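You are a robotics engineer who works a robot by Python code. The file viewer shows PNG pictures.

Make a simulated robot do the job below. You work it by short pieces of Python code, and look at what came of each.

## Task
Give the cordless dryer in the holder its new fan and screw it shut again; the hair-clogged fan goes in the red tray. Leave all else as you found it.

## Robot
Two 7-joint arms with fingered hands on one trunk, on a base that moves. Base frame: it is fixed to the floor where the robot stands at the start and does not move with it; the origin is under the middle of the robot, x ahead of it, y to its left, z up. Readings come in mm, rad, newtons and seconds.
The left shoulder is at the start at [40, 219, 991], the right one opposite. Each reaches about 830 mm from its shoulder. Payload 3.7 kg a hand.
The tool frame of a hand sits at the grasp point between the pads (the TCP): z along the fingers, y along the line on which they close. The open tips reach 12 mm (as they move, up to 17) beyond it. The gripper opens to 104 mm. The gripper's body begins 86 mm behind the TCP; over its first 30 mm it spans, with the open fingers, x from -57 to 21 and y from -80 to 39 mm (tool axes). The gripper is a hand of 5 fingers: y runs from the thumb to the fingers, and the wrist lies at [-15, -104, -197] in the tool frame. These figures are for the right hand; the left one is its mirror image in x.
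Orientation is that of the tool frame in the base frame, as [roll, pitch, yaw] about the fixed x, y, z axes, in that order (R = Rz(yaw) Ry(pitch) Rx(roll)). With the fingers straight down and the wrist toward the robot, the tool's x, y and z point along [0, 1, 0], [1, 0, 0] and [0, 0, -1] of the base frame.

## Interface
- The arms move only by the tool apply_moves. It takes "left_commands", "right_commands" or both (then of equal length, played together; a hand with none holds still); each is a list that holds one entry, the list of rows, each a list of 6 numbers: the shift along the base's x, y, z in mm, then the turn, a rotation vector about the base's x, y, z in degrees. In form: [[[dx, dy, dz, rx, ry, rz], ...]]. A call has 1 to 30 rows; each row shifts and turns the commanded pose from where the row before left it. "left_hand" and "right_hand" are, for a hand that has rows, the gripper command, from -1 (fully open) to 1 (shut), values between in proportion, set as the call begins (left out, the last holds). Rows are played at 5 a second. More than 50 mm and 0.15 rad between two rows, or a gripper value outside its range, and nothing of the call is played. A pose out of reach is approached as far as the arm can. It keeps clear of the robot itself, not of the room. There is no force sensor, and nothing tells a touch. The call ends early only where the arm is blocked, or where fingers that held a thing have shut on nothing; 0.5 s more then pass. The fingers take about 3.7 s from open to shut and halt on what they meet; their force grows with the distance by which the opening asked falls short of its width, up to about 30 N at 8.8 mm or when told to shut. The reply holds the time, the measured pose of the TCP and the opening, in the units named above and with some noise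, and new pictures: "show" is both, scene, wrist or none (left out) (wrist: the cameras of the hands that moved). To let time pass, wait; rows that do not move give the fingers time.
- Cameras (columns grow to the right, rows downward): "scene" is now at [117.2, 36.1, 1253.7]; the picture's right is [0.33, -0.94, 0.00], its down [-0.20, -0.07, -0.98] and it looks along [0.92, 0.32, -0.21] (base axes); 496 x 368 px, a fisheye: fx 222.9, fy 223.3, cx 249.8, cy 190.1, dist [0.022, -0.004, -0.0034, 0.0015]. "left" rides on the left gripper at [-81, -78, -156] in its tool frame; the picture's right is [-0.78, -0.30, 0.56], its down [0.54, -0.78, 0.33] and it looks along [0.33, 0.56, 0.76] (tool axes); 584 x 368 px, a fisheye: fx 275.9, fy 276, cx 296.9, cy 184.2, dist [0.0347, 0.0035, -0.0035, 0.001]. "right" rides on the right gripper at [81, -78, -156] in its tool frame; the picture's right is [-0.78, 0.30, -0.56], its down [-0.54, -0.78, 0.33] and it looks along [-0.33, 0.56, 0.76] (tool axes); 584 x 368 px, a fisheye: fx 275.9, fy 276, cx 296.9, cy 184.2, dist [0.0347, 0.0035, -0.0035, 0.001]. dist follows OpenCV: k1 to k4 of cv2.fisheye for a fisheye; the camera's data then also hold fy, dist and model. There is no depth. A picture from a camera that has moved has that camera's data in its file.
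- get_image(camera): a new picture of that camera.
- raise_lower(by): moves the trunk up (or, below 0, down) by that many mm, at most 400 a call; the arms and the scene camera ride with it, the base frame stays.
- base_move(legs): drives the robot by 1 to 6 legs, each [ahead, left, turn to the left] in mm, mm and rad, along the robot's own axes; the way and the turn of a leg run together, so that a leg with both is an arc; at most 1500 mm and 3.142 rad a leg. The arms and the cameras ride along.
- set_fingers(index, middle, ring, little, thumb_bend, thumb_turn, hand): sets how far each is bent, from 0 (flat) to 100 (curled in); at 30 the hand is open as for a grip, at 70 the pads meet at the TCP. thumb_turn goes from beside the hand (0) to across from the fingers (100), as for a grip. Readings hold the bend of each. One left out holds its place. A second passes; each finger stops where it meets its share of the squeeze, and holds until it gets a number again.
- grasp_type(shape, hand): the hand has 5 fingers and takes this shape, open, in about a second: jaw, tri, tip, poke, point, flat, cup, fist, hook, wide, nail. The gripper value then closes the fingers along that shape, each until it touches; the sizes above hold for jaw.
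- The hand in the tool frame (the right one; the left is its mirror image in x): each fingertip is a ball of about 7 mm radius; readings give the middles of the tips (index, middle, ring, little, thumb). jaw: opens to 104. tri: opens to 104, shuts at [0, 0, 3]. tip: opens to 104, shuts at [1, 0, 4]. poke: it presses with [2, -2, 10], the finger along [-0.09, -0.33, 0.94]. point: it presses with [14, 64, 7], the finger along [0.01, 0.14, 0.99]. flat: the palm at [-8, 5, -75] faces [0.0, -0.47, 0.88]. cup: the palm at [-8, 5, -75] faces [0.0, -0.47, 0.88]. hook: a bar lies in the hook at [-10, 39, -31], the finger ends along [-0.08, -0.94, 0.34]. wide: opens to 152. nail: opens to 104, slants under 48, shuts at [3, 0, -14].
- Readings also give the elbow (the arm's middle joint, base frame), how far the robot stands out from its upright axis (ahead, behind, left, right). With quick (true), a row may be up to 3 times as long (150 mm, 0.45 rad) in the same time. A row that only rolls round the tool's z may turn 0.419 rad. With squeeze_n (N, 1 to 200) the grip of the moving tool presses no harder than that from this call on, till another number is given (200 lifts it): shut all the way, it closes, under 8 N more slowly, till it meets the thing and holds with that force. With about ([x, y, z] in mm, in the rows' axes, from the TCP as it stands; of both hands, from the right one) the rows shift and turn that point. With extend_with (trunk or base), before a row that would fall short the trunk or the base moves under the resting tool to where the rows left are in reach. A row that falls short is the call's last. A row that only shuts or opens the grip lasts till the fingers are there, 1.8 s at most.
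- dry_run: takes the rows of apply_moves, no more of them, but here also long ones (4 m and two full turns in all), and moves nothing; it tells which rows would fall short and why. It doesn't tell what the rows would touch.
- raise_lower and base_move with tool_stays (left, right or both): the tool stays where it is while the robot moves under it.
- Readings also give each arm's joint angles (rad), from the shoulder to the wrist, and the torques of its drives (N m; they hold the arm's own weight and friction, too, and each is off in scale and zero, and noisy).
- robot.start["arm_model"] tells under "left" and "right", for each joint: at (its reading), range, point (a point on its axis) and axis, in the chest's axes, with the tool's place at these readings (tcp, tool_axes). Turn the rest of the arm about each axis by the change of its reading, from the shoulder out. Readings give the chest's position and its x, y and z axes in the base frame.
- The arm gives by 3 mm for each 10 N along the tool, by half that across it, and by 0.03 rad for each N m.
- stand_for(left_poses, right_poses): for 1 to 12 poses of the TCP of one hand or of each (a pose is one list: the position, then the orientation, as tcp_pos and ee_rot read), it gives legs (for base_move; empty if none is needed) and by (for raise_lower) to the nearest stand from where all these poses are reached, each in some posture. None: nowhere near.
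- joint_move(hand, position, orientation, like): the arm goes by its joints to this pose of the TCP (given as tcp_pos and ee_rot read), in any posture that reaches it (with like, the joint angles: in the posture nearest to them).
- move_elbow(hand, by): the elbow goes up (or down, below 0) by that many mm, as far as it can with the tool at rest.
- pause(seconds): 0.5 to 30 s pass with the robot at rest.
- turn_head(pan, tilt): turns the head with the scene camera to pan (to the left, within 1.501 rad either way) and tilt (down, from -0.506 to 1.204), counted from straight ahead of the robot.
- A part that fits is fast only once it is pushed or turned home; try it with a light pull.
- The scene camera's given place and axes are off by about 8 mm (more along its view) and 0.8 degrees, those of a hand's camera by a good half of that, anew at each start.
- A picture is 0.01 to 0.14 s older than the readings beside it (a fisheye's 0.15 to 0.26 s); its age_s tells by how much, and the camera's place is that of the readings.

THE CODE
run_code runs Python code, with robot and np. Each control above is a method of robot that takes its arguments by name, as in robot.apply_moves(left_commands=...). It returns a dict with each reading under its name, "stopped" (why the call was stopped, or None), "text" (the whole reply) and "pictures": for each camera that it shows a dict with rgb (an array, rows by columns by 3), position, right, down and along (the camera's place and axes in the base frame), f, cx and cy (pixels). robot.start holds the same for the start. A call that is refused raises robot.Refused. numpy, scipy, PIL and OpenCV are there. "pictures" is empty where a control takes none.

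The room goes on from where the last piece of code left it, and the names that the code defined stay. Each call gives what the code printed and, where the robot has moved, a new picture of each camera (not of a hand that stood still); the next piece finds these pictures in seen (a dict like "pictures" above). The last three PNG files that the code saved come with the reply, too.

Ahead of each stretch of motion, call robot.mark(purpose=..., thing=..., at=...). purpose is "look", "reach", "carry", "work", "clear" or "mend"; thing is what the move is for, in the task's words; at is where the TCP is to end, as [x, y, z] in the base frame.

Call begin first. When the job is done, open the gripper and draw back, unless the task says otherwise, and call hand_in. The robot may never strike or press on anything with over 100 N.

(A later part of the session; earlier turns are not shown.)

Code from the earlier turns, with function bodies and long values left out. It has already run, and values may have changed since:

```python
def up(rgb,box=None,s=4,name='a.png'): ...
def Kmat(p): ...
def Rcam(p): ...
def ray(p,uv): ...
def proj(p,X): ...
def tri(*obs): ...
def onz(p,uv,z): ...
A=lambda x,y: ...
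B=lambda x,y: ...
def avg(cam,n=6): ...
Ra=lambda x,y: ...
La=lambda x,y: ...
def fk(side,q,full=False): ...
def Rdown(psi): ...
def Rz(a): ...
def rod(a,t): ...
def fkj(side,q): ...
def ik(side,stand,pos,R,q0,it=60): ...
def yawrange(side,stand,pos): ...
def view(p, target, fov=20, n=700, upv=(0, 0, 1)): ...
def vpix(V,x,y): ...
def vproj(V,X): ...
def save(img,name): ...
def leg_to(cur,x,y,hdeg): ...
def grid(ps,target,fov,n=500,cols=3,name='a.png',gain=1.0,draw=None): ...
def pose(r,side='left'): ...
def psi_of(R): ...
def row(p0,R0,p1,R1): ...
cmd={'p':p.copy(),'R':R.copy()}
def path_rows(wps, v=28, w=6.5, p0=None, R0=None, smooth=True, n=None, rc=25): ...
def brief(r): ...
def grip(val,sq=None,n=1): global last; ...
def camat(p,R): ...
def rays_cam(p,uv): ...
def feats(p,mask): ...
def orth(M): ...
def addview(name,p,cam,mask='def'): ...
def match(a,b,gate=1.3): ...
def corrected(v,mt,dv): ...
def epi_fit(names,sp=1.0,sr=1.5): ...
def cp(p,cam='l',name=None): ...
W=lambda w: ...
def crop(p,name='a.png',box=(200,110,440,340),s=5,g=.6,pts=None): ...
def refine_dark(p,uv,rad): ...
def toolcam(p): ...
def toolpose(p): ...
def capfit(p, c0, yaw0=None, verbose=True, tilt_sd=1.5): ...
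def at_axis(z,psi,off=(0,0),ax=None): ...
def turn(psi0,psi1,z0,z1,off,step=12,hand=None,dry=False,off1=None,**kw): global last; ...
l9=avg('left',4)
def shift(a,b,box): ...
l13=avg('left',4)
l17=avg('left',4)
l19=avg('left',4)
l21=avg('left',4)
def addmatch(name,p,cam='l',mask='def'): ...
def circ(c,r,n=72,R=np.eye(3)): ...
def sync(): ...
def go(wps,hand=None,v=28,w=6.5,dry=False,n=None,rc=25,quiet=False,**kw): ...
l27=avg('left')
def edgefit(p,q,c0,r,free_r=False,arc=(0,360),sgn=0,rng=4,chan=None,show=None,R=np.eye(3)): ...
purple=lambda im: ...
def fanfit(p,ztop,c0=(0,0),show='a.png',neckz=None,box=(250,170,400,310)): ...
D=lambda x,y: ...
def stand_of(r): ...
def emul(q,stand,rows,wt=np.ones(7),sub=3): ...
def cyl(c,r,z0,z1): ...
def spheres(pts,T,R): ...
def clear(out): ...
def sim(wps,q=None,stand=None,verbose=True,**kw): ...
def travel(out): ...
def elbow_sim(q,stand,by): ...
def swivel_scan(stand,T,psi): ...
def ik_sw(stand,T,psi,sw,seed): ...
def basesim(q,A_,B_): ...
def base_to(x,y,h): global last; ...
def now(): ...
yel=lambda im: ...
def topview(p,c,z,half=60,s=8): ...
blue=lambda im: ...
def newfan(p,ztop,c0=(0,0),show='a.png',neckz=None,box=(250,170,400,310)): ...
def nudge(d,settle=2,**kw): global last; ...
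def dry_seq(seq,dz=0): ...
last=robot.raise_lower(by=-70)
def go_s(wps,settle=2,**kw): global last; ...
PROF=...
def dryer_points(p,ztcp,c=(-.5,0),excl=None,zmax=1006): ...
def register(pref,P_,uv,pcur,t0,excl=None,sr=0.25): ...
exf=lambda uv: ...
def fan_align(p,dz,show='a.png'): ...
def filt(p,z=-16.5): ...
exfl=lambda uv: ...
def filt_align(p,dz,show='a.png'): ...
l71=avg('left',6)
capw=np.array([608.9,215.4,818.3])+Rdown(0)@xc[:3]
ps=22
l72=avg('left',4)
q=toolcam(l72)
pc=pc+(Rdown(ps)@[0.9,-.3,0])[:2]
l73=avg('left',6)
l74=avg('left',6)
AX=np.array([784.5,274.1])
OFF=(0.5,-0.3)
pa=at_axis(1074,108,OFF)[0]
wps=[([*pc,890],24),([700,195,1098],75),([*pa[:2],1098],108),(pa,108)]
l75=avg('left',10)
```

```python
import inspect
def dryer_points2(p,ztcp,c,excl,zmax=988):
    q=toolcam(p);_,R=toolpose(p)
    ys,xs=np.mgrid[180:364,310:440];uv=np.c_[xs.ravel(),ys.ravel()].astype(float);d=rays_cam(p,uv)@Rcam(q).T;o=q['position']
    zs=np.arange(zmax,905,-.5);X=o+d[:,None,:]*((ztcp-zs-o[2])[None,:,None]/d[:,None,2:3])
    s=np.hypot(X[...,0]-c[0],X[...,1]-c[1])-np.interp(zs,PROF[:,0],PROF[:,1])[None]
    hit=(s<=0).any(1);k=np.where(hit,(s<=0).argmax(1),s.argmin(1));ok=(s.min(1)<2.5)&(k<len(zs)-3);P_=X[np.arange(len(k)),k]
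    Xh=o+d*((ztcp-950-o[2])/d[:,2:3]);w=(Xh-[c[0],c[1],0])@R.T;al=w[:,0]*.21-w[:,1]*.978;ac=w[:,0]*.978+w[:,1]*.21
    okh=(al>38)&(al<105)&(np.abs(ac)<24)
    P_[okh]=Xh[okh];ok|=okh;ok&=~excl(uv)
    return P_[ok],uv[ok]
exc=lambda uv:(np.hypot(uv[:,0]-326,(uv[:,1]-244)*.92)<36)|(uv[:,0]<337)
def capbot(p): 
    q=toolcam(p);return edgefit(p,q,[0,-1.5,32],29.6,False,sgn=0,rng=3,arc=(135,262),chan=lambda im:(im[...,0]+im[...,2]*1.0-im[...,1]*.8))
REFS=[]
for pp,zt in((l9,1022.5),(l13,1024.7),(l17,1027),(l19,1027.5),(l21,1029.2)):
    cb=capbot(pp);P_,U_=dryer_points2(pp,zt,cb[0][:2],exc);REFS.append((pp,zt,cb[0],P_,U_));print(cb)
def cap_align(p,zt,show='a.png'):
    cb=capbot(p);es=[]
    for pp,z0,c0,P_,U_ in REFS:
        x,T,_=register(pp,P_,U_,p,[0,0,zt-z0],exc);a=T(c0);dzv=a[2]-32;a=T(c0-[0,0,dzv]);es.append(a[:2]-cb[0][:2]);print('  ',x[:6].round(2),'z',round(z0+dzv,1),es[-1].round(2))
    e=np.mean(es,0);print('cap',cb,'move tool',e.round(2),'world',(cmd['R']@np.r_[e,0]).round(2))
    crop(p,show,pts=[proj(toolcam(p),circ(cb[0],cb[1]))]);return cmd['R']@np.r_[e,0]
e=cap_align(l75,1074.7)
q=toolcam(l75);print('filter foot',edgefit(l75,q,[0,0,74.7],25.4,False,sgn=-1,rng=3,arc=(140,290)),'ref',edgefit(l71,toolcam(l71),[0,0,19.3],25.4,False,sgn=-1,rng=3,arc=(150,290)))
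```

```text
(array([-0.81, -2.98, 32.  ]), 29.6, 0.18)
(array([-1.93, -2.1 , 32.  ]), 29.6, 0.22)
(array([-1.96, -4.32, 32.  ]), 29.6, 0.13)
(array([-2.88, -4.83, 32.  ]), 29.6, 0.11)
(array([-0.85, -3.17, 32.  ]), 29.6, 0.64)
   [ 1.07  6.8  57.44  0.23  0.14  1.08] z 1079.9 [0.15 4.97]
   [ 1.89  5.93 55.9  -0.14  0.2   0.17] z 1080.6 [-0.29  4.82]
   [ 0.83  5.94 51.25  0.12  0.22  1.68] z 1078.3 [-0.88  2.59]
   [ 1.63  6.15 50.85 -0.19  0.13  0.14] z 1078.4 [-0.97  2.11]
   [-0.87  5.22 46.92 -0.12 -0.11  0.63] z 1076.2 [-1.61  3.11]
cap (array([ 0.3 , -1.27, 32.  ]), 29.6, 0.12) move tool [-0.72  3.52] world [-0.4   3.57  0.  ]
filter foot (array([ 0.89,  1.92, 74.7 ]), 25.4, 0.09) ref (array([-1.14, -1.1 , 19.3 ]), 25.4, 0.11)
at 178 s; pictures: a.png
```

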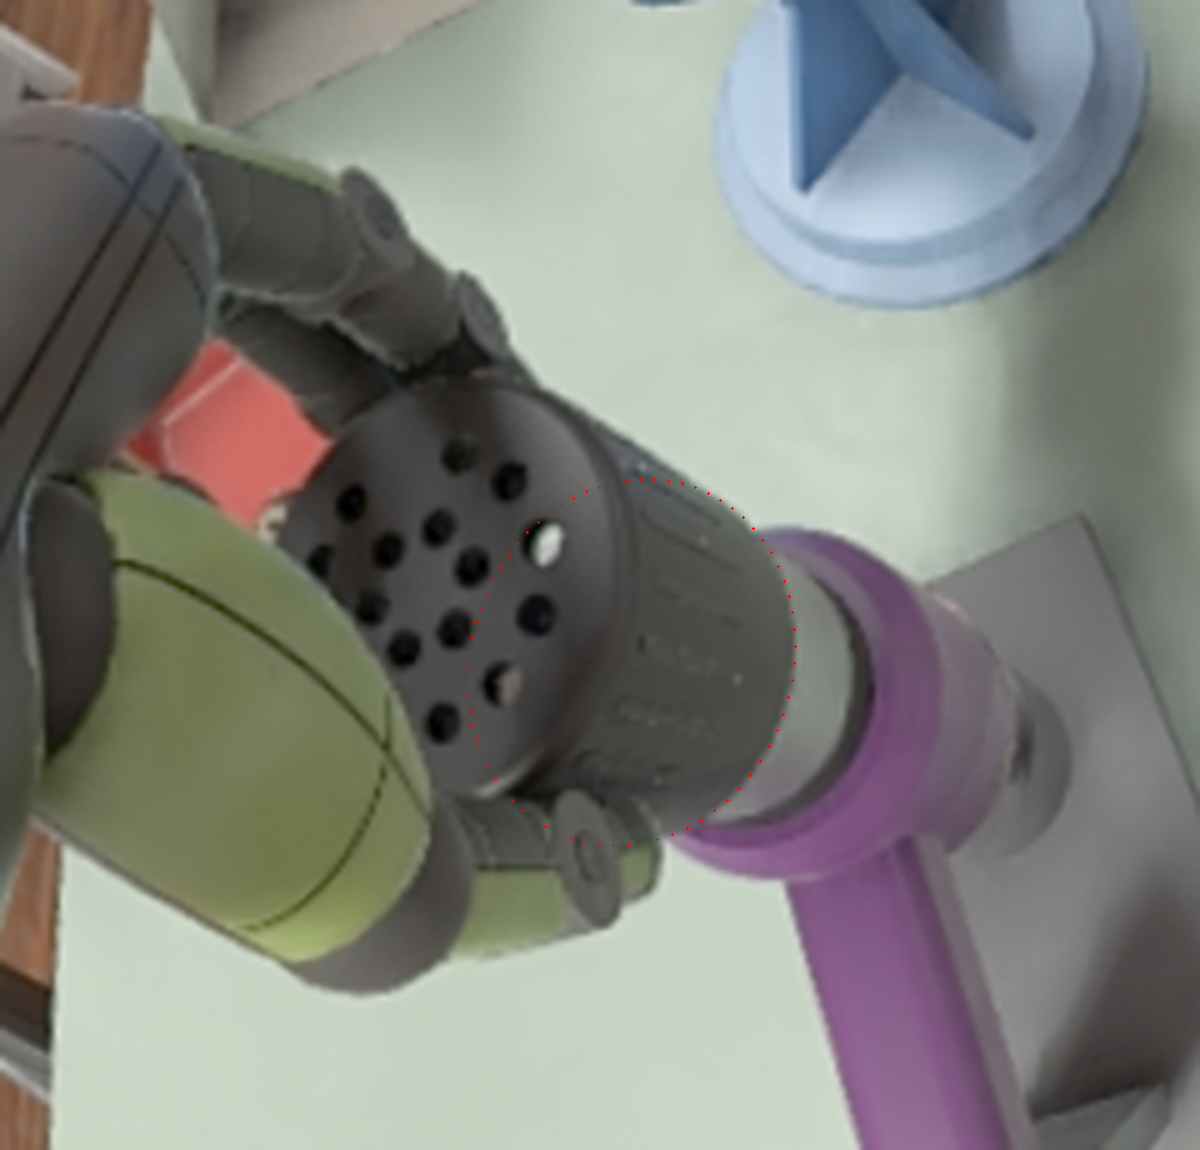

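```python
nudge([-1.2,2.8,-3.5],3)
l76=avg('left',10);r76=last;s76=avg('scene',10)
def cap2(p,zt):
    q=toolcam(p);cb=capbot(p);ft=edgefit(p,q,[0,-1,zt-1000],25.4,False,sgn=-1,rng=3,arc=(140,290));e=ft[0][:2]-cb[0][:2]
    print('cap',cb,'filter',ft,'move',e.round(2),(cmd['R']@np.r_[e,0]).round(2));crop(p,'a.png',pts=[proj(q,circ(a[0],a[1])) for a in(cb,ft)])
cap2(l76,1071.2);capfit(l76,[0,-1,-20],261)
px=grid([s76],[785,274.5,1030],14,n=800,name='b.png',gain=1.5)
```

```text
t 178.5 stop None tcp [ 786.6  275.6 1071.7] err [ 2.9 -1.7  1.2] rerr [-0.34 -0.17  0.02] psi 108.0 w 44.3
  q [-1.082, 2.478, 0.476, 0.55, 1.927, -1.967, 2.238] tau [15.39, 5.27, 1.37, -4.47, -0.56, -0.47, 0.01] elb [528.4, 287.5, 1263.7] chest [49.5, 194.2, 1160.6]
   ["left joints allow a turn about the tool's z of: [3.665, 0.0]"]
cap (array([ 0.29, -1.26, 32.  ]), 29.6, 0.09) filter (array([ 2.04, -0.91, 71.2 ]), 25.4, 0.09) move [1.75 0.35] [-1.77 -0.21  0.  ]
cap in tool [  0.1  -1.7 -21.7 260.1  -0.1   0.5] n 13 rms 0.4 world [ 786.1  274.4 1092.5] gap at 98.3
at 179 s; pictures: scene, a.png, b.png
```

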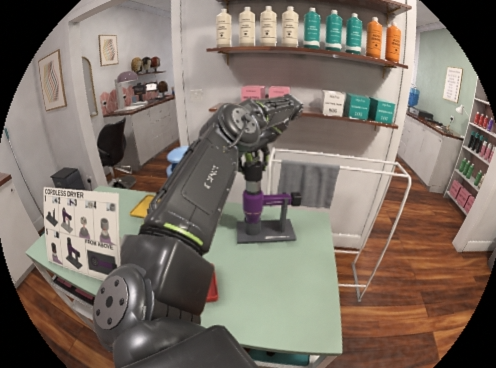

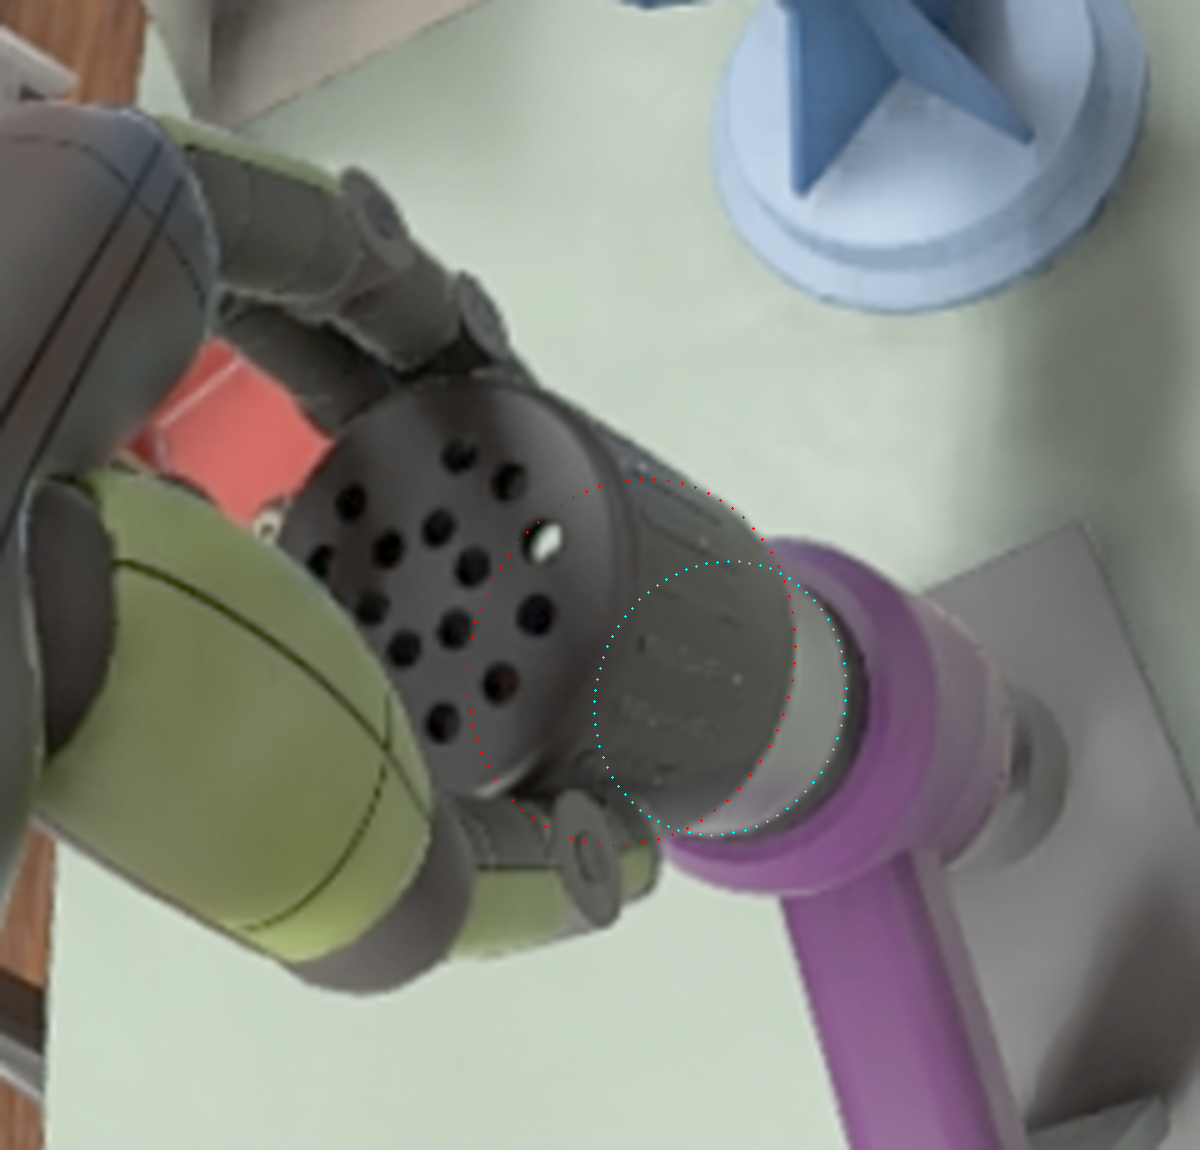

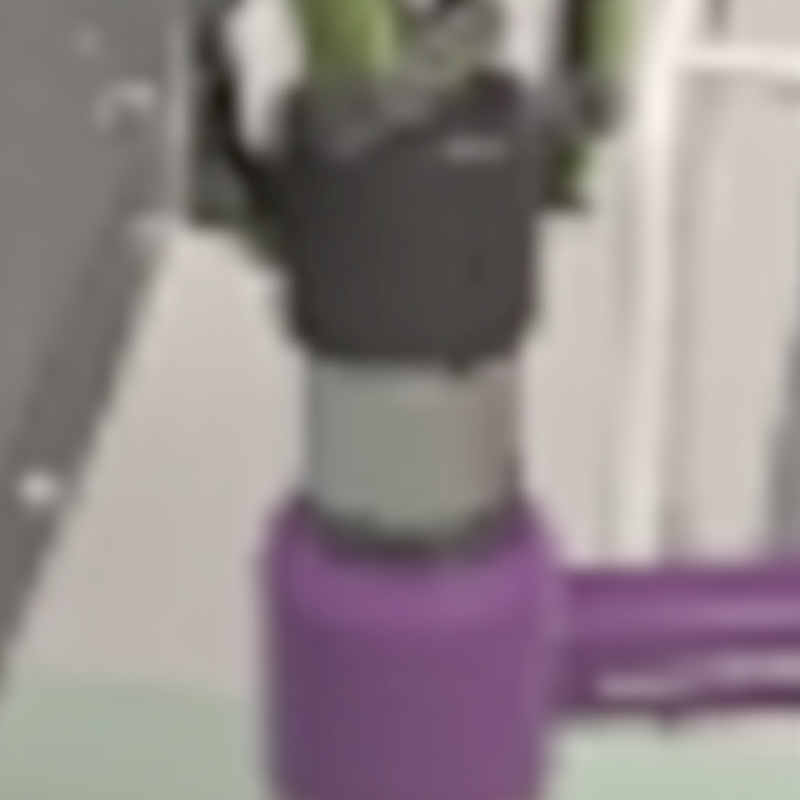

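```python
nudge([-1.5,-.2,-.5],3)
l77=avg('left',8);r77=last;cap2(l77,1070.7)
```

```text
t 179.5 stop None tcp [ 783.9  275.1 1071.6] err [ 1.7 -2.   1.6] rerr [-0.34 -0.17  0.02] psi 108.0 w 44.3
  q [-1.072, 2.471, 0.476, 0.576, 1.929, -1.965, 2.253] tau [15.22, 5.4, 1.3, -4.48, -0.59, -0.46, 0.01] elb [527.7, 288.0, 1269.0] chest [49.5, 194.2, 1160.6]
   ["left joints allow a turn about the tool's z of: [3.665, 0.0]"]
cap (array([ 0.27, -1.21, 32.  ]), 29.6, 0.12) filter (array([-0.12, -0.65, 70.7 ]), 25.4, 0.09) move [-0.39  0.56] [0.2  0.65 0.  ]
at 180 s; pictures: scene, a.png
```

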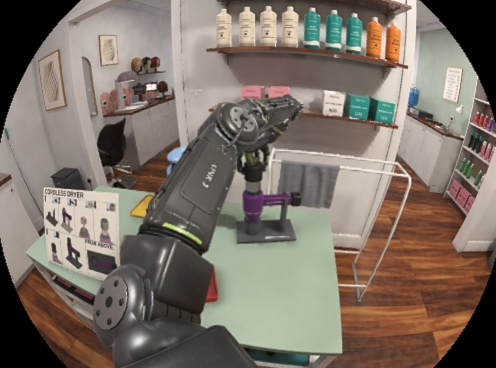

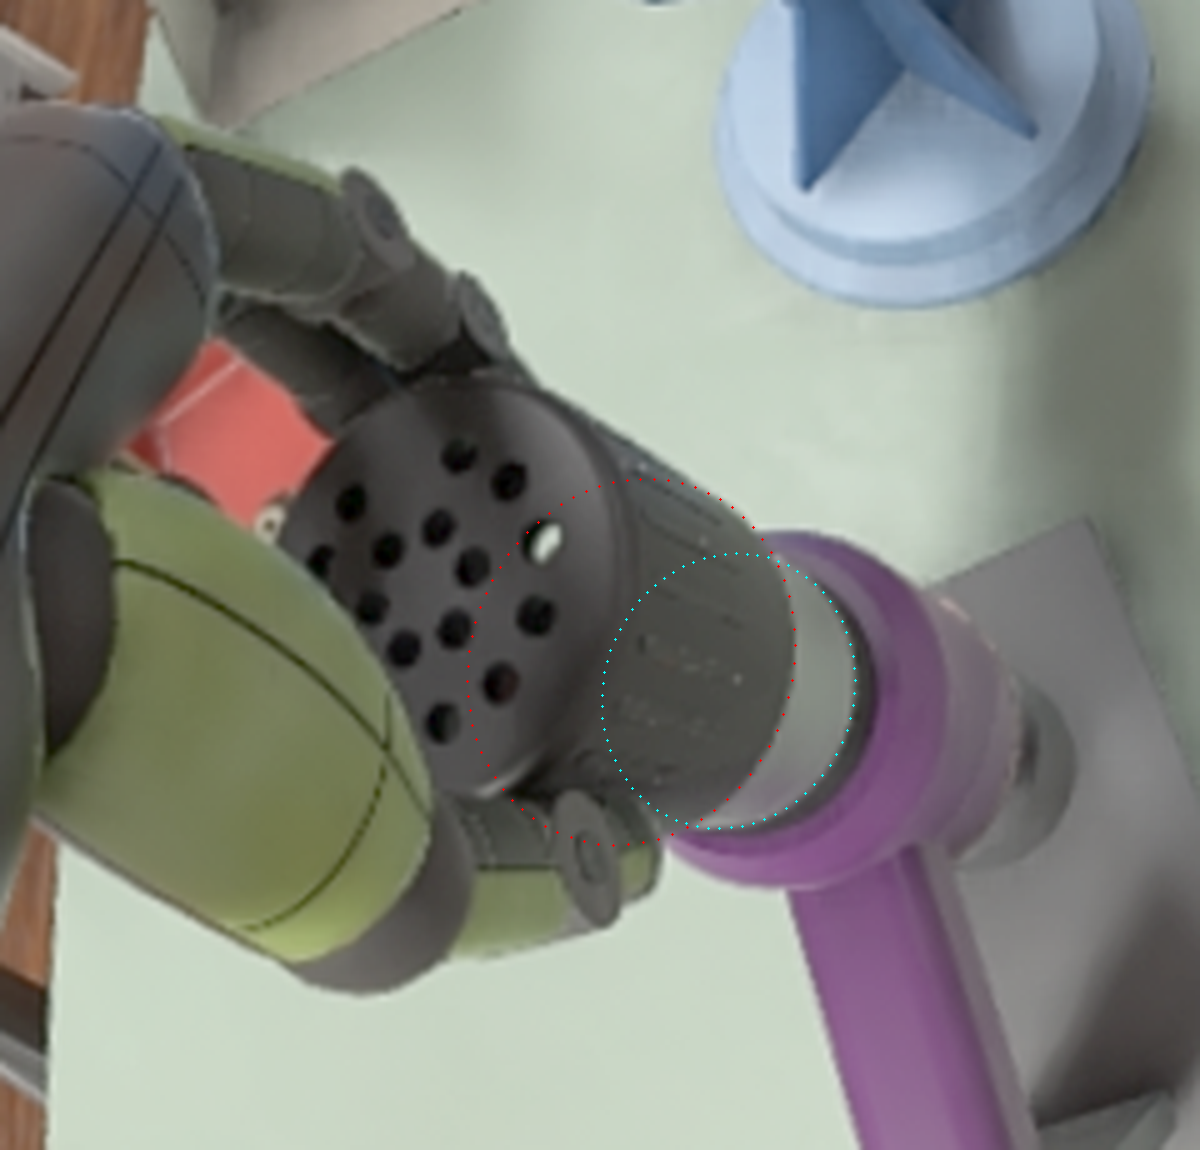

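```python
p0=cmd['p']+[0.1,0.4,0]
go_s([(p0+[0,0,-1],108),(p0+[0,0,-9],108)],v=2.5,rc=.5,settle=1)
l78=avg('left',6);r78=last;cap2(l78,1061.7)
```

```text
t 180.8 stop None tcp [ 783.8  276.6 1062.7] err [ 1.5 -0.9  1.7] rerr [-0.34 -0.17  0.02] psi 108.0 w 44.0
  q [-1.075, 2.461, 0.476, 0.599, 1.929, -1.948, 2.271] tau [15.78, 4.6, 1.45, -4.1, -0.61, -0.43, 0.06] elb [529.4, 289.5, 1264.2] chest [49.6, 194.3, 1160.5]
   ["left joints allow a turn about the tool's z of: [3.665, 0.0]"]
cap (array([ 0.59, -1.39, 32.  ]), 29.6, 0.12) filter (array([-0.05, -1.61, 61.7 ]), 25.4, 0.1) move [-0.64 -0.22] [ 0.68 -0.01  0.  ]
at 181 s; pictures: scene, left, a.png
```

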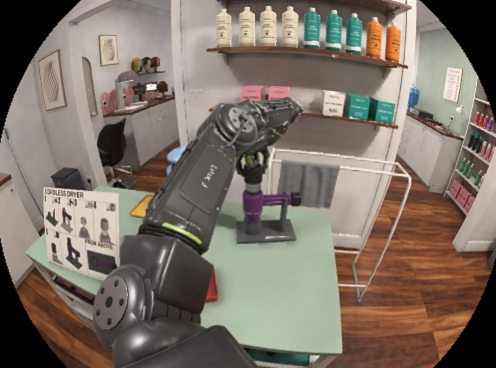

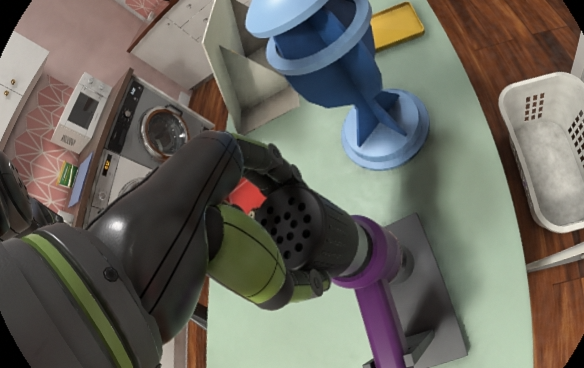

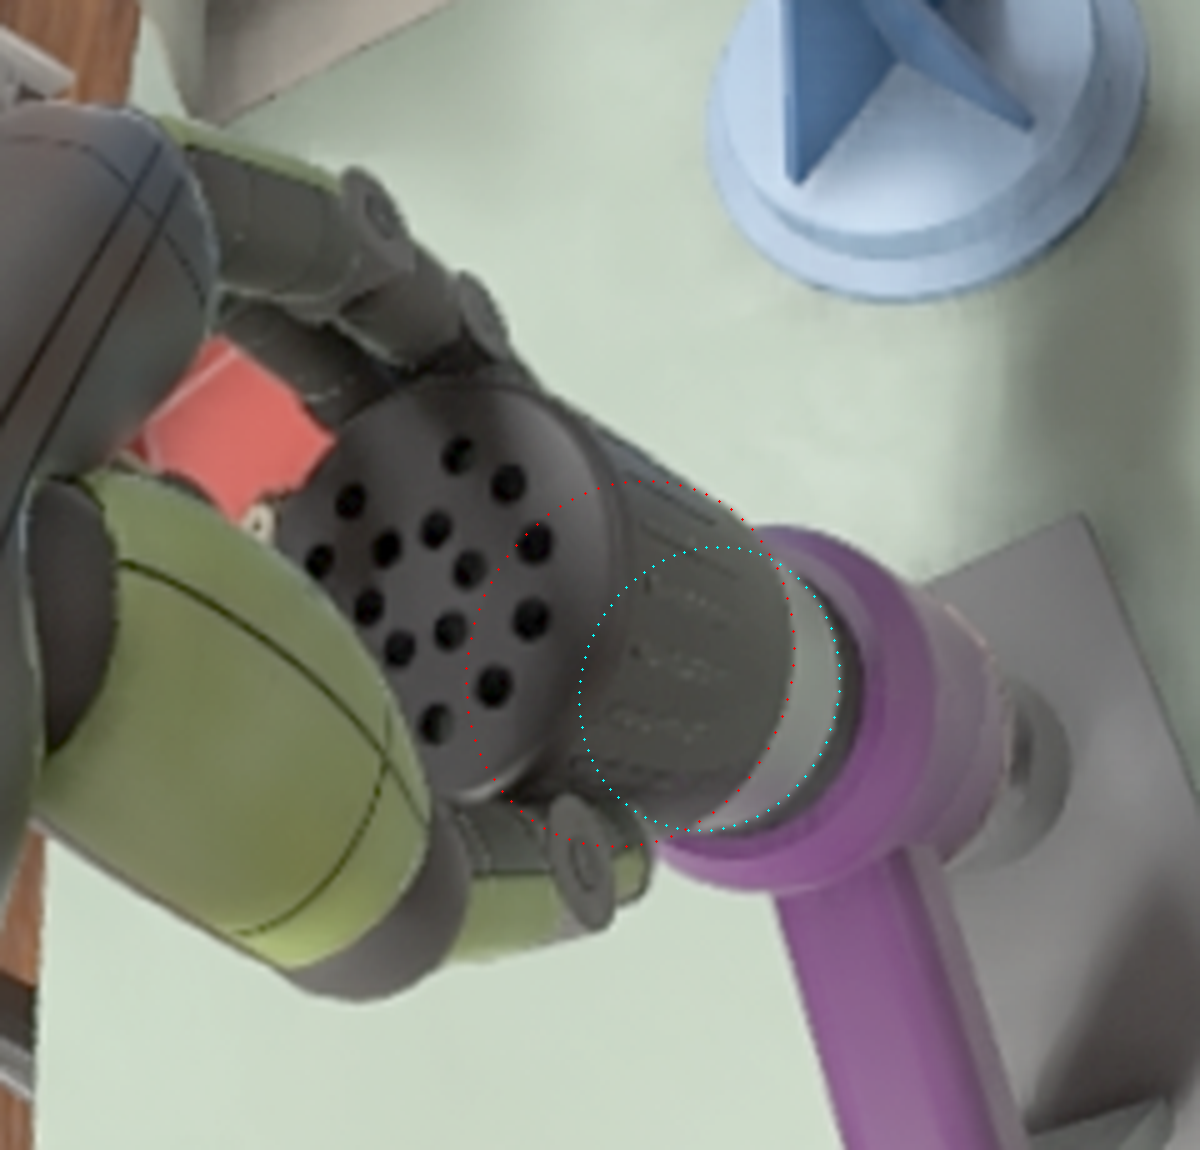

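```python
go_s([([*cmd['p'][:2],1029.5],108)],v=6,settle=1)
l79=avg('left',4);r79=last;capfit(l79,[0,-1,-20],261)
go_s([([*cmd['p'][:2],1025.3],108)],n=3,settle=1)
l80=avg('left',6);r80=last;s80=avg('scene',4);x=capfit(l80,[0,-1,-20],261);crop(l80,'a.png');print(capbot(l80),cmd['p'],last['left_fingertips'])
```

```text
t 182.5 stop None tcp [ 784.2  277.2 1029.9] err [ 1.9 -0.3  0.4] rerr [-0.34 -0.17  0.02] psi 108.0 w 44.0
  q [-1.105, 2.433, 0.487, 0.667, 1.937, -1.89, 2.334] tau [15.78, 4.48, 1.58, -4.37, -0.63, -0.42, 0.06] elb [533.3, 298.3, 1253.3] chest [49.5, 194.3, 1160.5]
   ["left joints allow a turn about the tool's z of: [3.665, 0.0]"]
cap in tool [ -0.1  -1.5 -21.1 260.6  -0.8  -1.1] n 14 rms 0.33 world [ 783.4  275.  1050.6] gap at 98.7
t 183.5 stop None tcp [ 782.9  275.9 1026.8] err [ 0.6 -1.6  1.5] rerr [-0.32 -0.23  0.02] psi 108.0 w 44.2
  q [-1.11, 2.431, 0.487, 0.672, 1.939, -1.885, 2.34] tau [14.29, 5.23, 1.8, -4.38, -0.26, -0.51, -0.03] elb [535.9, 299.1, 1254.0] chest [49.5, 194.3, 1160.6]
   ["left joints allow a turn about the tool's z of: [3.84, 0.0]"]
cap in tool [ -0.2  -2.  -21.7 260.7  -1.3   0.2] n 13 rms 0.23 world [ 783.5  274.6 1048.4] gap at 98.9
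(array([-1.68, -3.5 , 32.  ]), 29.6, 0.21) [ 782.28282316  277.53982545 1025.3       ] [[-8.4, 31.4, 4.3], [8.5, 30.6, 3.8], [24.7, -4.4, -64.6], [36.4, -5.9, -70.0], [-0.5, -35.0, 2.8]]
at 183 s; pictures: scene, left, a.png
```

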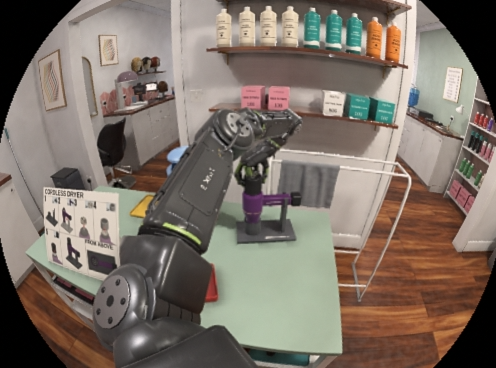

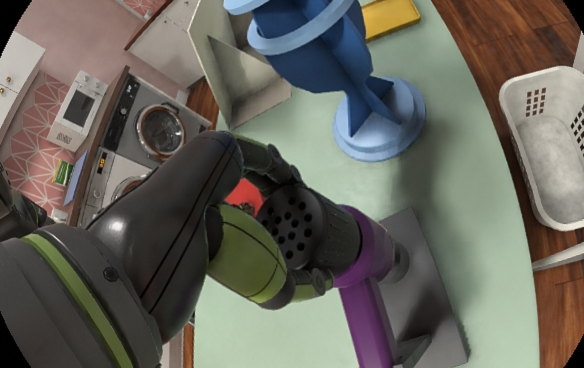

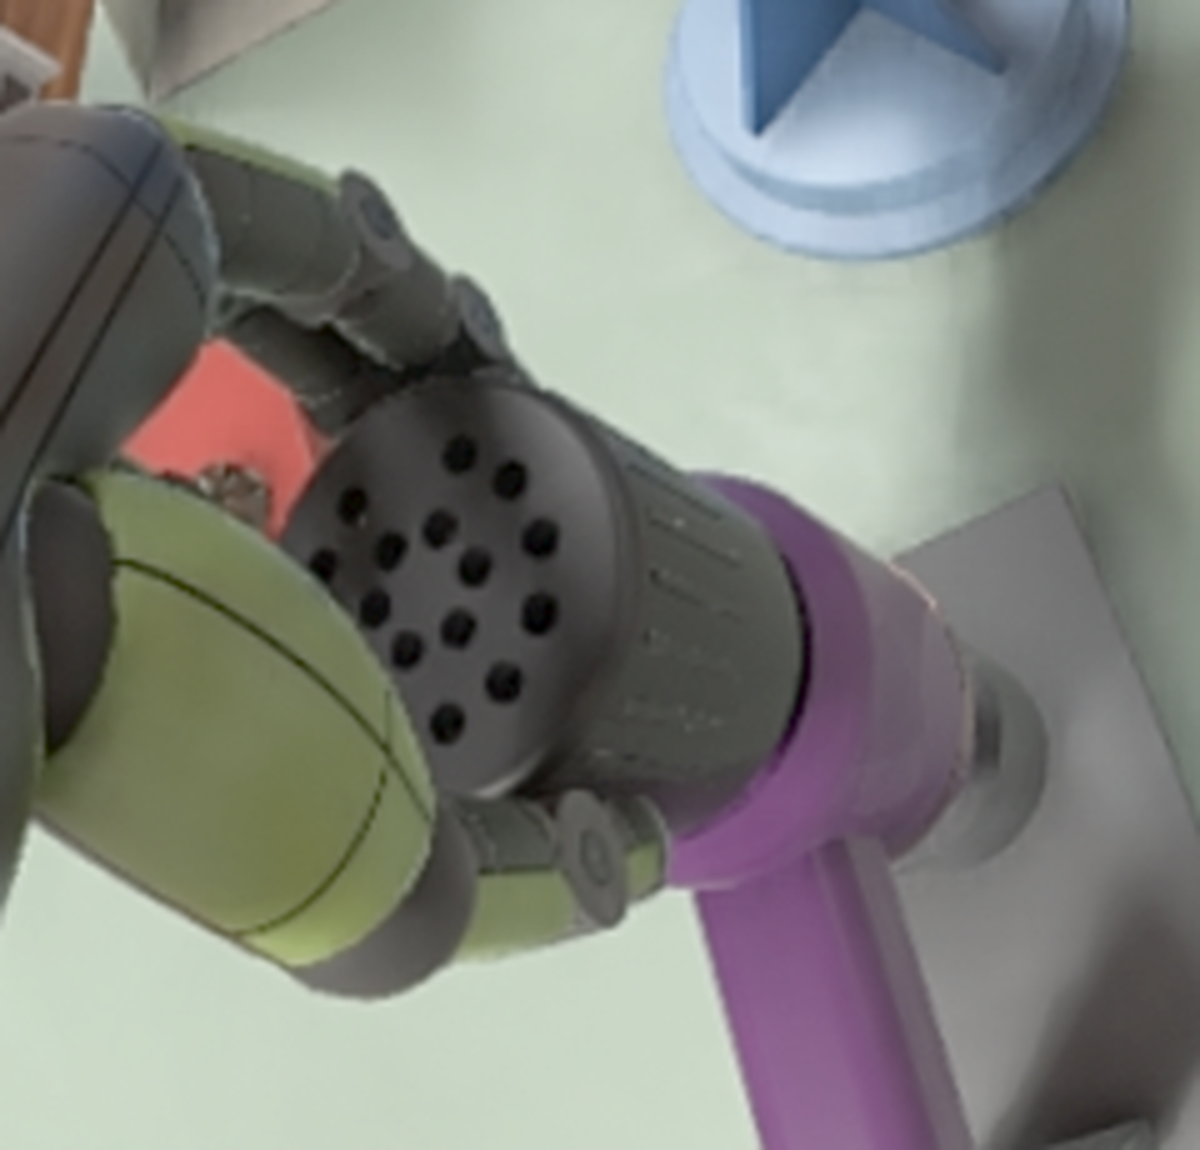

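```python
robot.mark(purpose="work",thing="screw the dryer's cap shut",at=[783.4,275,1019])
AX=np.array([783.4,275.0]);OFF=(0.1,-1.6)
turn(108,-103,1024.6,1022.4,OFF,step=9,dry=True)
_turn=turn
def turn(*a,**k):
    r=_turn(*a,**k)
    if r is not None and (r['stopped'] or 'out of reach' in r['text']): raise RuntimeError('stopped '+str(r['stopped']))
    return r
```

```text
every row is in reach
left fingertips at the last pose, as now bent (base frame): [[769.0, 245.0, 1019.0], [784.0, 241.0, 1019.0], [809.0, 272.0, 1088.0], [821.0, 271.0, 1093.0], [790.0, 308.0, 1020.0]]
at 183 s; pictures: scene
```

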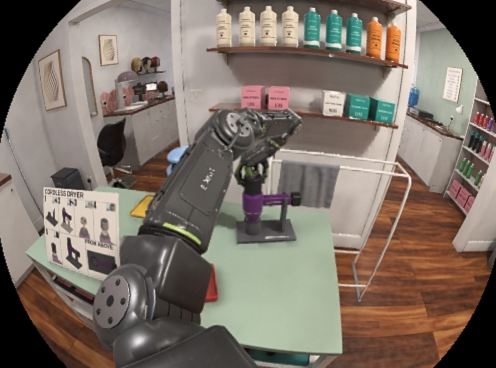

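```python
turn(108,-103,1024.6,1022.4,OFF,step=9)
l81=avg('left',6);r81=last;s81=avg('scene',4);x=capfit(l81,[0,-1,-20],261);crop(l81,'a.png')
print('plate',shift(s80,s81,(234,232,299,248)),'table',shift(s80,s81,(330,345,350,362)))
px=grid([s80,s81],[785,230,920],35,n=700,name='b.png',gain=1.3)
```

```text
t 188.9 stop None tcp [ 785.2  273.5 1024.7] err [2.3 0.  2.3] rerr [-0.18 -0.13 -0.18] psi -103.2 w 44.1
  q [-1.065, 2.061, 0.696, 0.595, 2.691, -1.564, -1.623] tau [9.72, 7.45, 3.43, -2.17, 0.96, -0.07, -0.08] elb [527.9, 408.1, 1223.5] chest [49.7, 195.1, 1159.7]
   ["left joints allow a turn about the tool's z of: [0.0, -3.665]"]
   [[-9.1, 30.8, 3.8], [8.5, 30.6, 3.8], [24.7, -4.4, -64.6], [36.4, -5.9, -70.0], [-0.5, -35.4, 3.5]]
cap in tool [  0.6  -1.4 -21.3 260.2   0.1  -0.4] n 13 rms 0.38 world [ 784.6  273.3 1045.8] gap at -112.9
plate (array([ 0.55, -0.02]), 0.992) table (array([ 0.2, -0.1]), 0.999)
at 189 s; pictures: scene, left, a.png, b.png
```

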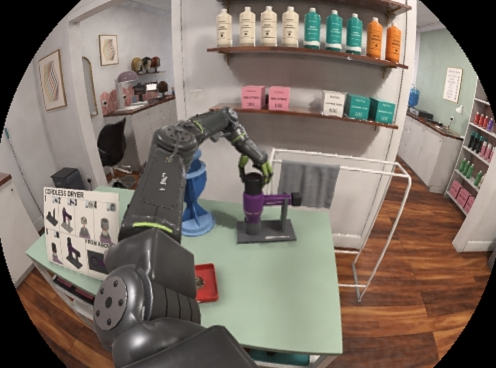

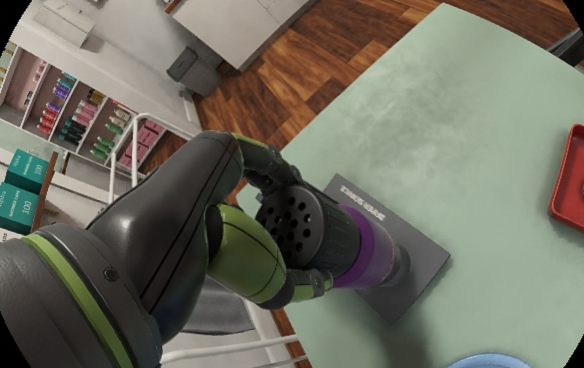

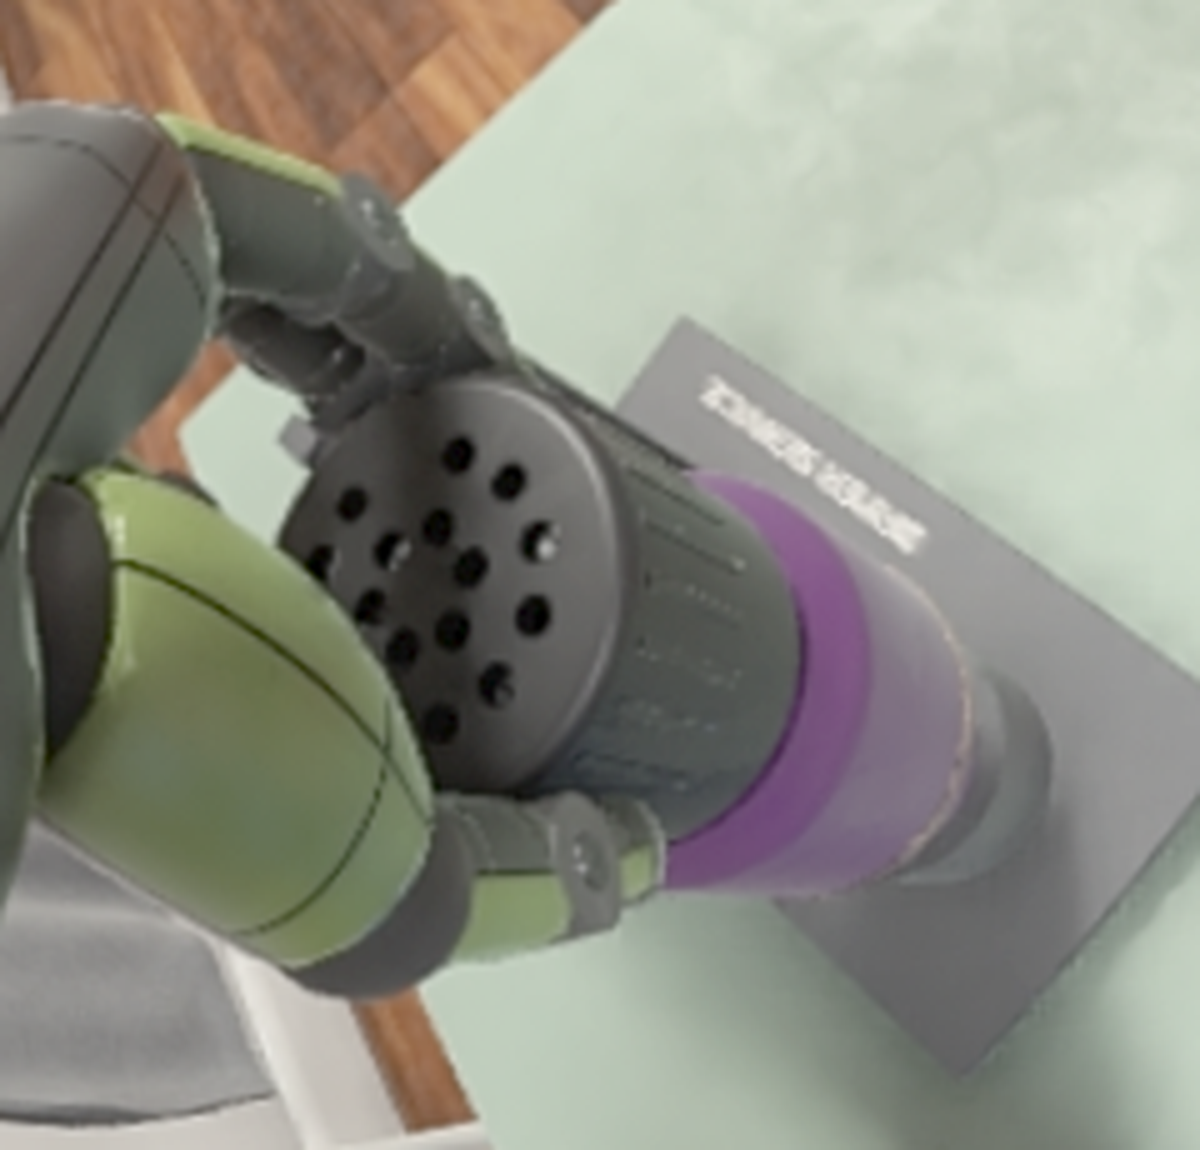

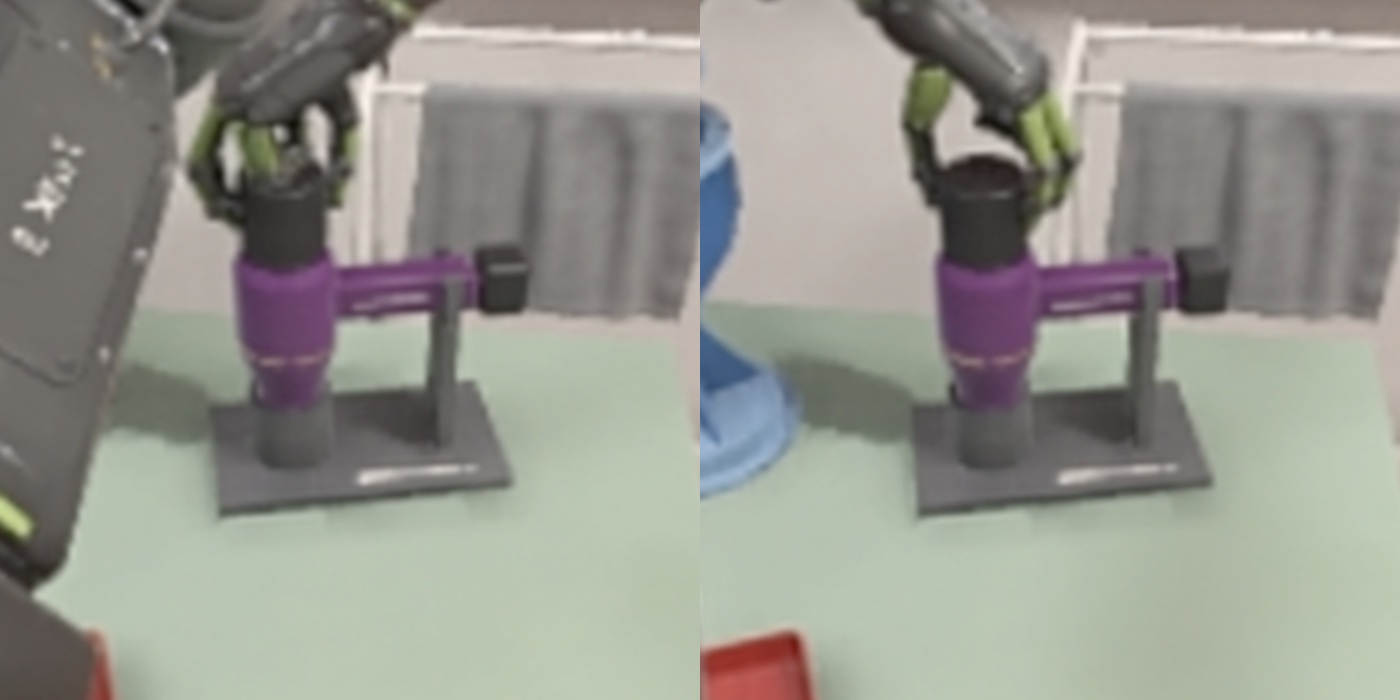

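```python
grip(W(78))
l82=avg('left',4);capfit(l82,[0,-1,-22],261)
turn(-103,106,1022.4,1023.6,OFF,step=20,dry=True)
turn(-103,106,1022.4,1023.6,OFF,step=20)
l83=avg('left',4);capfit(l83,[0,-1,-21],51)
grip(1)
turn(106,-103,1023.6,1020.4,OFF,step=10,dry=True)
turn(106,-103,1023.6,1020.4,OFF,step=10)
l84=avg('left',6);r84=last;s84=avg('scene',4);x=capfit(l84,[0,-1,-21],51);crop(l84,'a.png')
print('plate',shift(s81,s84,(234,232,299,248)),'table',shift(s81,s84,(330,345,350,362)),'cap',shift(s81,s84,(246,172,262,184)))
```

```text
t 190.2 stop None tcp [ 784.9  271.7 1023.9] err [ 2.  -1.8  1.5] rerr [-0.06 -0.1  -0.06] psi -103.1 w 77.9
  q [-1.065, 2.058, 0.696, 0.602, 2.688, -1.559, -1.62] tau [11.03, 7.0, 3.63, -3.45, 0.79, -0.09, 0.02] elb [527.9, 408.1, 1223.5] chest [50.2, 194.8, 1159.6]
   ["left joints allow a turn about the tool's z of: [0.0, -3.665]"]
   [40.0, 40.0, 97.0, 97.0, 40.0, 99.0] [[-8.3, 46.2, 3.7], [8.1, 45.8, 4.0], [24.9, -5.9, -58.9], [37.4, -8.2, -62.6], [0.1, -47.5, 3.9]]
cap in tool [  0.3  -2.9 -22.6 259.9  -0.2  -0.4] n 10 rms 0.31 world [ 784.5  274.5 1047. ] gap at -113.2
every row is in reach
left fingertips at the last pose, as now bent (base frame): [[779.0, 323.0, 1020.0], [763.0, 318.0, 1020.0], [761.0, 264.0, 1083.0], [750.0, 259.0, 1087.0], [797.0, 230.0, 1022.0]]
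t 193.1 stop None tcp [ 783.5  275.7 1024.1] err [ 0.4 -0.9  0.5] rerr [-0.24 -0.13  0.36] psi 106.4 w 77.9
  q [-1.091, 2.442, 0.426, 0.698, 1.976, -1.848, 2.323] tau [15.27, 4.62, 1.79, -4.23, -0.59, -0.37, 0.05] elb [530.3, 299.3, 1258.6] chest [50.5, 194.2, 1161.3]
   ["left joints allow a turn about the tool's z of: [3.665, 0.0]"]
   [[-8.3, 46.2, 3.7], [8.1, 45.8, 4.0], [25.3, -7.5, -55.5], [35.8, -8.1, -63.0], [0.2, -46.7, 2.9]]
cap in tool [ -0.   -1.4 -22.9  51.4  -0.9   0.2] n 13 rms 0.3 world [ 782.9  275.7 1046.1] gap at -112.2
t 195.2 stop None tcp [ 783.7  276.4 1024.5] err [ 0.6 -0.2  0.9] rerr [-0.28 -0.2   0.13] psi 106.1 w 45.1
  q [-1.091, 2.442, 0.426, 0.702, 1.974, -1.845, 2.321] tau [15.17, 4.53, 1.59, -4.89, -0.57, -0.6, 0.02] elb [530.3, 299.3, 1258.6] chest [50.4, 194.2, 1161.3]
   ["left joints allow a turn about the tool's z of: [3.665, 0.0]"]
   [52.0, 52.0, 99.0, 100.0, 55.0, 100.0] [[-8.7, 30.9, 4.2], [8.9, 30.7, 4.2], [25.7, -6.7, -61.2], [37.0, -6.8, -66.3], [0.0, -35.5, 3.1]]
every row is in reach
left fingertips at the last pose, as now bent (base frame): [[768.0, 245.0, 1016.0], [785.0, 241.0, 1016.0], [809.0, 274.0, 1081.0], [820.0, 272.0, 1087.0], [791.0, 308.0, 1017.0]]
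t 200.0 stop None tcp [ 784.1  273.3 1021.3] err [ 1.2 -0.2  0.9] rerr [ 0.09 -0.02  0.17] psi -102.8 w 44.3
  q [-1.061, 2.056, 0.679, 0.604, 2.7, -1.553, -1.623] tau [9.95, 6.81, 3.2, -2.96, 0.8, 0.0, -0.09] elb [528.9, 410.4, 1225.9] chest [49.2, 195.5, 1161.1]
   ["left joints allow a turn about the tool's z of: [0.0, -3.665]"]
   [[-8.7, 30.9, 4.2], [8.9, 30.7, 4.2], [24.7, -5.0, -64.7], [37.3, -4.6, -70.7], [0.1, -35.1, 2.9]]
cap in tool [  0.8  -2.  -23.   50.7   0.1  -1.3] n 12 rms 0.29 world [ 784.4  274.7 1043.9] gap at 38.0
plate (array([0.02, 0.08]), 0.997) table (array([-0.19,  0.06]), 1.0) cap (array([-0.09,  1.14]), 0.947)
at 200 s; pictures: scene, left, a.png
```

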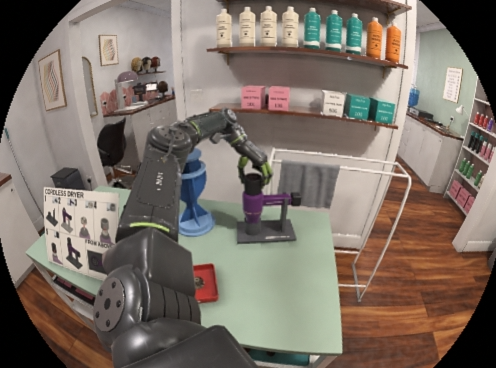

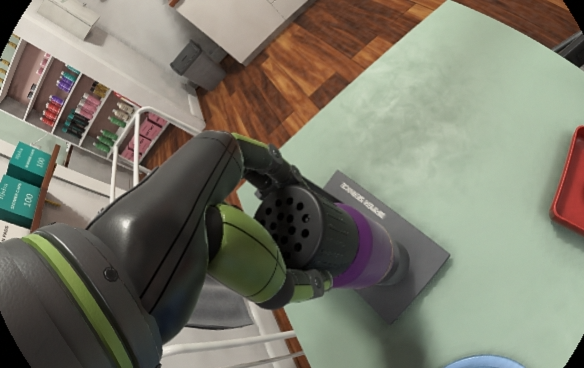

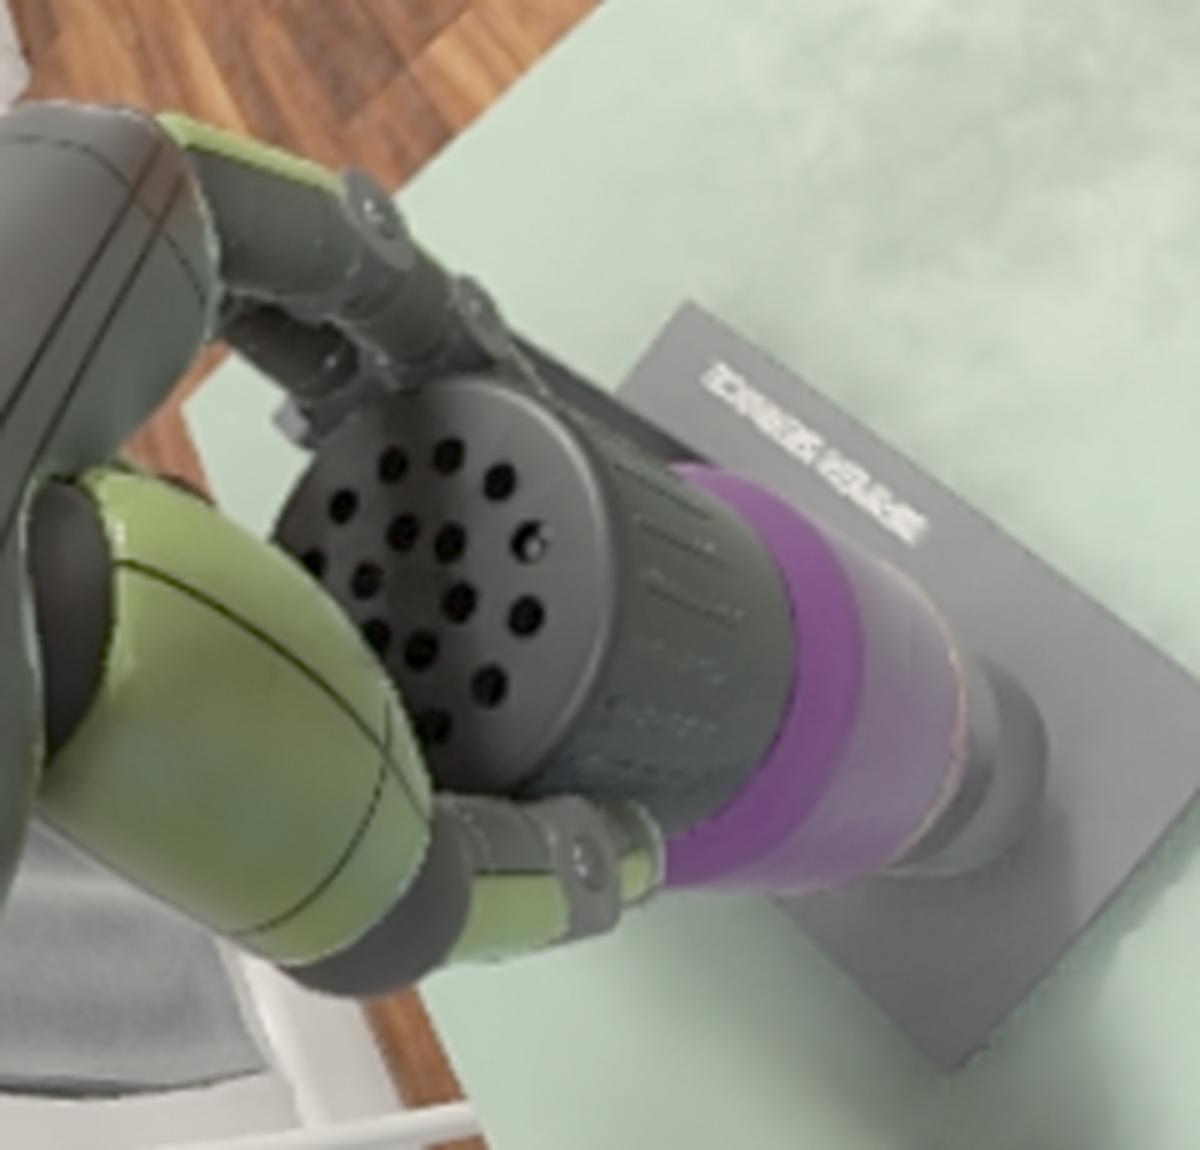

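```python
robot.mark(purpose="work",thing="screw the dryer's cap shut",at=[783,275,1019])
grip(W(78))
turn(-103,106,1020.4,1021.8,OFF,step=20)
grip(1)
l85=avg('left',6); s85=avg('scene',6)
x=capfit(l85,[0,-1,-21],260)
crop(l85,'a.png')
```

```text
t 201.5 stop None tcp [ 784.1  274.4 1018.9] err [ 1.2  0.9 -1.5] rerr [0.1  0.27 0.28] psi -102.7 w 80.8
  q [-1.066, 2.056, 0.681, 0.606, 2.7, -1.552, -1.621] tau [11.69, 7.35, 3.54, -2.76, 0.73, -0.03, 0.06] elb [528.9, 410.4, 1225.9] chest [50.0, 195.6, 1161.2]
   ["left joints allow a turn about the tool's z of: [0.0, -3.665]"]
   [40.0, 39.0, 96.0, 97.0, 39.0, 99.0] [[-9.4, 46.2, 3.9], [8.9, 47.4, 4.0], [26.2, -7.1, -56.3], [36.9, -7.4, -62.2], [0.5, -47.1, 3.0]]
t 204.4 stop None tcp [ 784.6  275.5 1021.9] err [ 1.5 -1.1  0.1] rerr [-0.2  -0.06  0.25] psi 106.2 w 80.6
  q [-1.091, 2.457, 0.382, 0.698, 2.014, -1.829, 2.314] tau [15.13, 4.96, 1.49, -5.08, -0.63, -0.38, -0.01] elb [531.7, 290.9, 1260.5] chest [49.2, 194.7, 1160.7]
   ["left joints allow a turn about the tool's z of: [3.665, 0.0]"]
   [[-9.4, 46.2, 3.9], [8.9, 47.4, 4.0], [24.8, -7.1, -55.1], [37.0, -8.1, -62.4], [0.5, -47.1, 3.0]]
t 206.3 stop None tcp [ 784.7  275.9 1021.7] err [ 1.6 -0.7 -0.1] rerr [-0.2  -0.06  0.13] psi 106.1 w 45.6
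  q [-1.093, 2.457, 0.384, 0.693, 2.014, -1.831, 2.311] tau [15.76, 4.89, 1.45, -4.65, -0.58, -0.47, 0.03] elb [529.5, 291.2, 1259.7] chest [49.0, 194.8, 1160.7]
   ["left joints allow a turn about the tool's z of: [3.665, 0.0]"]
   [51.0, 51.0, 98.0, 99.0, 55.0, 100.0] [[-9.2, 31.3, 3.8], [9.2, 31.7, 3.6], [25.3, -6.9, -60.5], [35.4, -8.0, -65.9], [-1.1, -33.8, 2.5]]
cap in tool [ -0.4  -1.4 -24.3 261.1  -0.6  -0.4] n 9 rms 0.31 world [ 785.5  274.4 1045.1] gap at 97.2
at 206 s; pictures: scene, left, a.png
```

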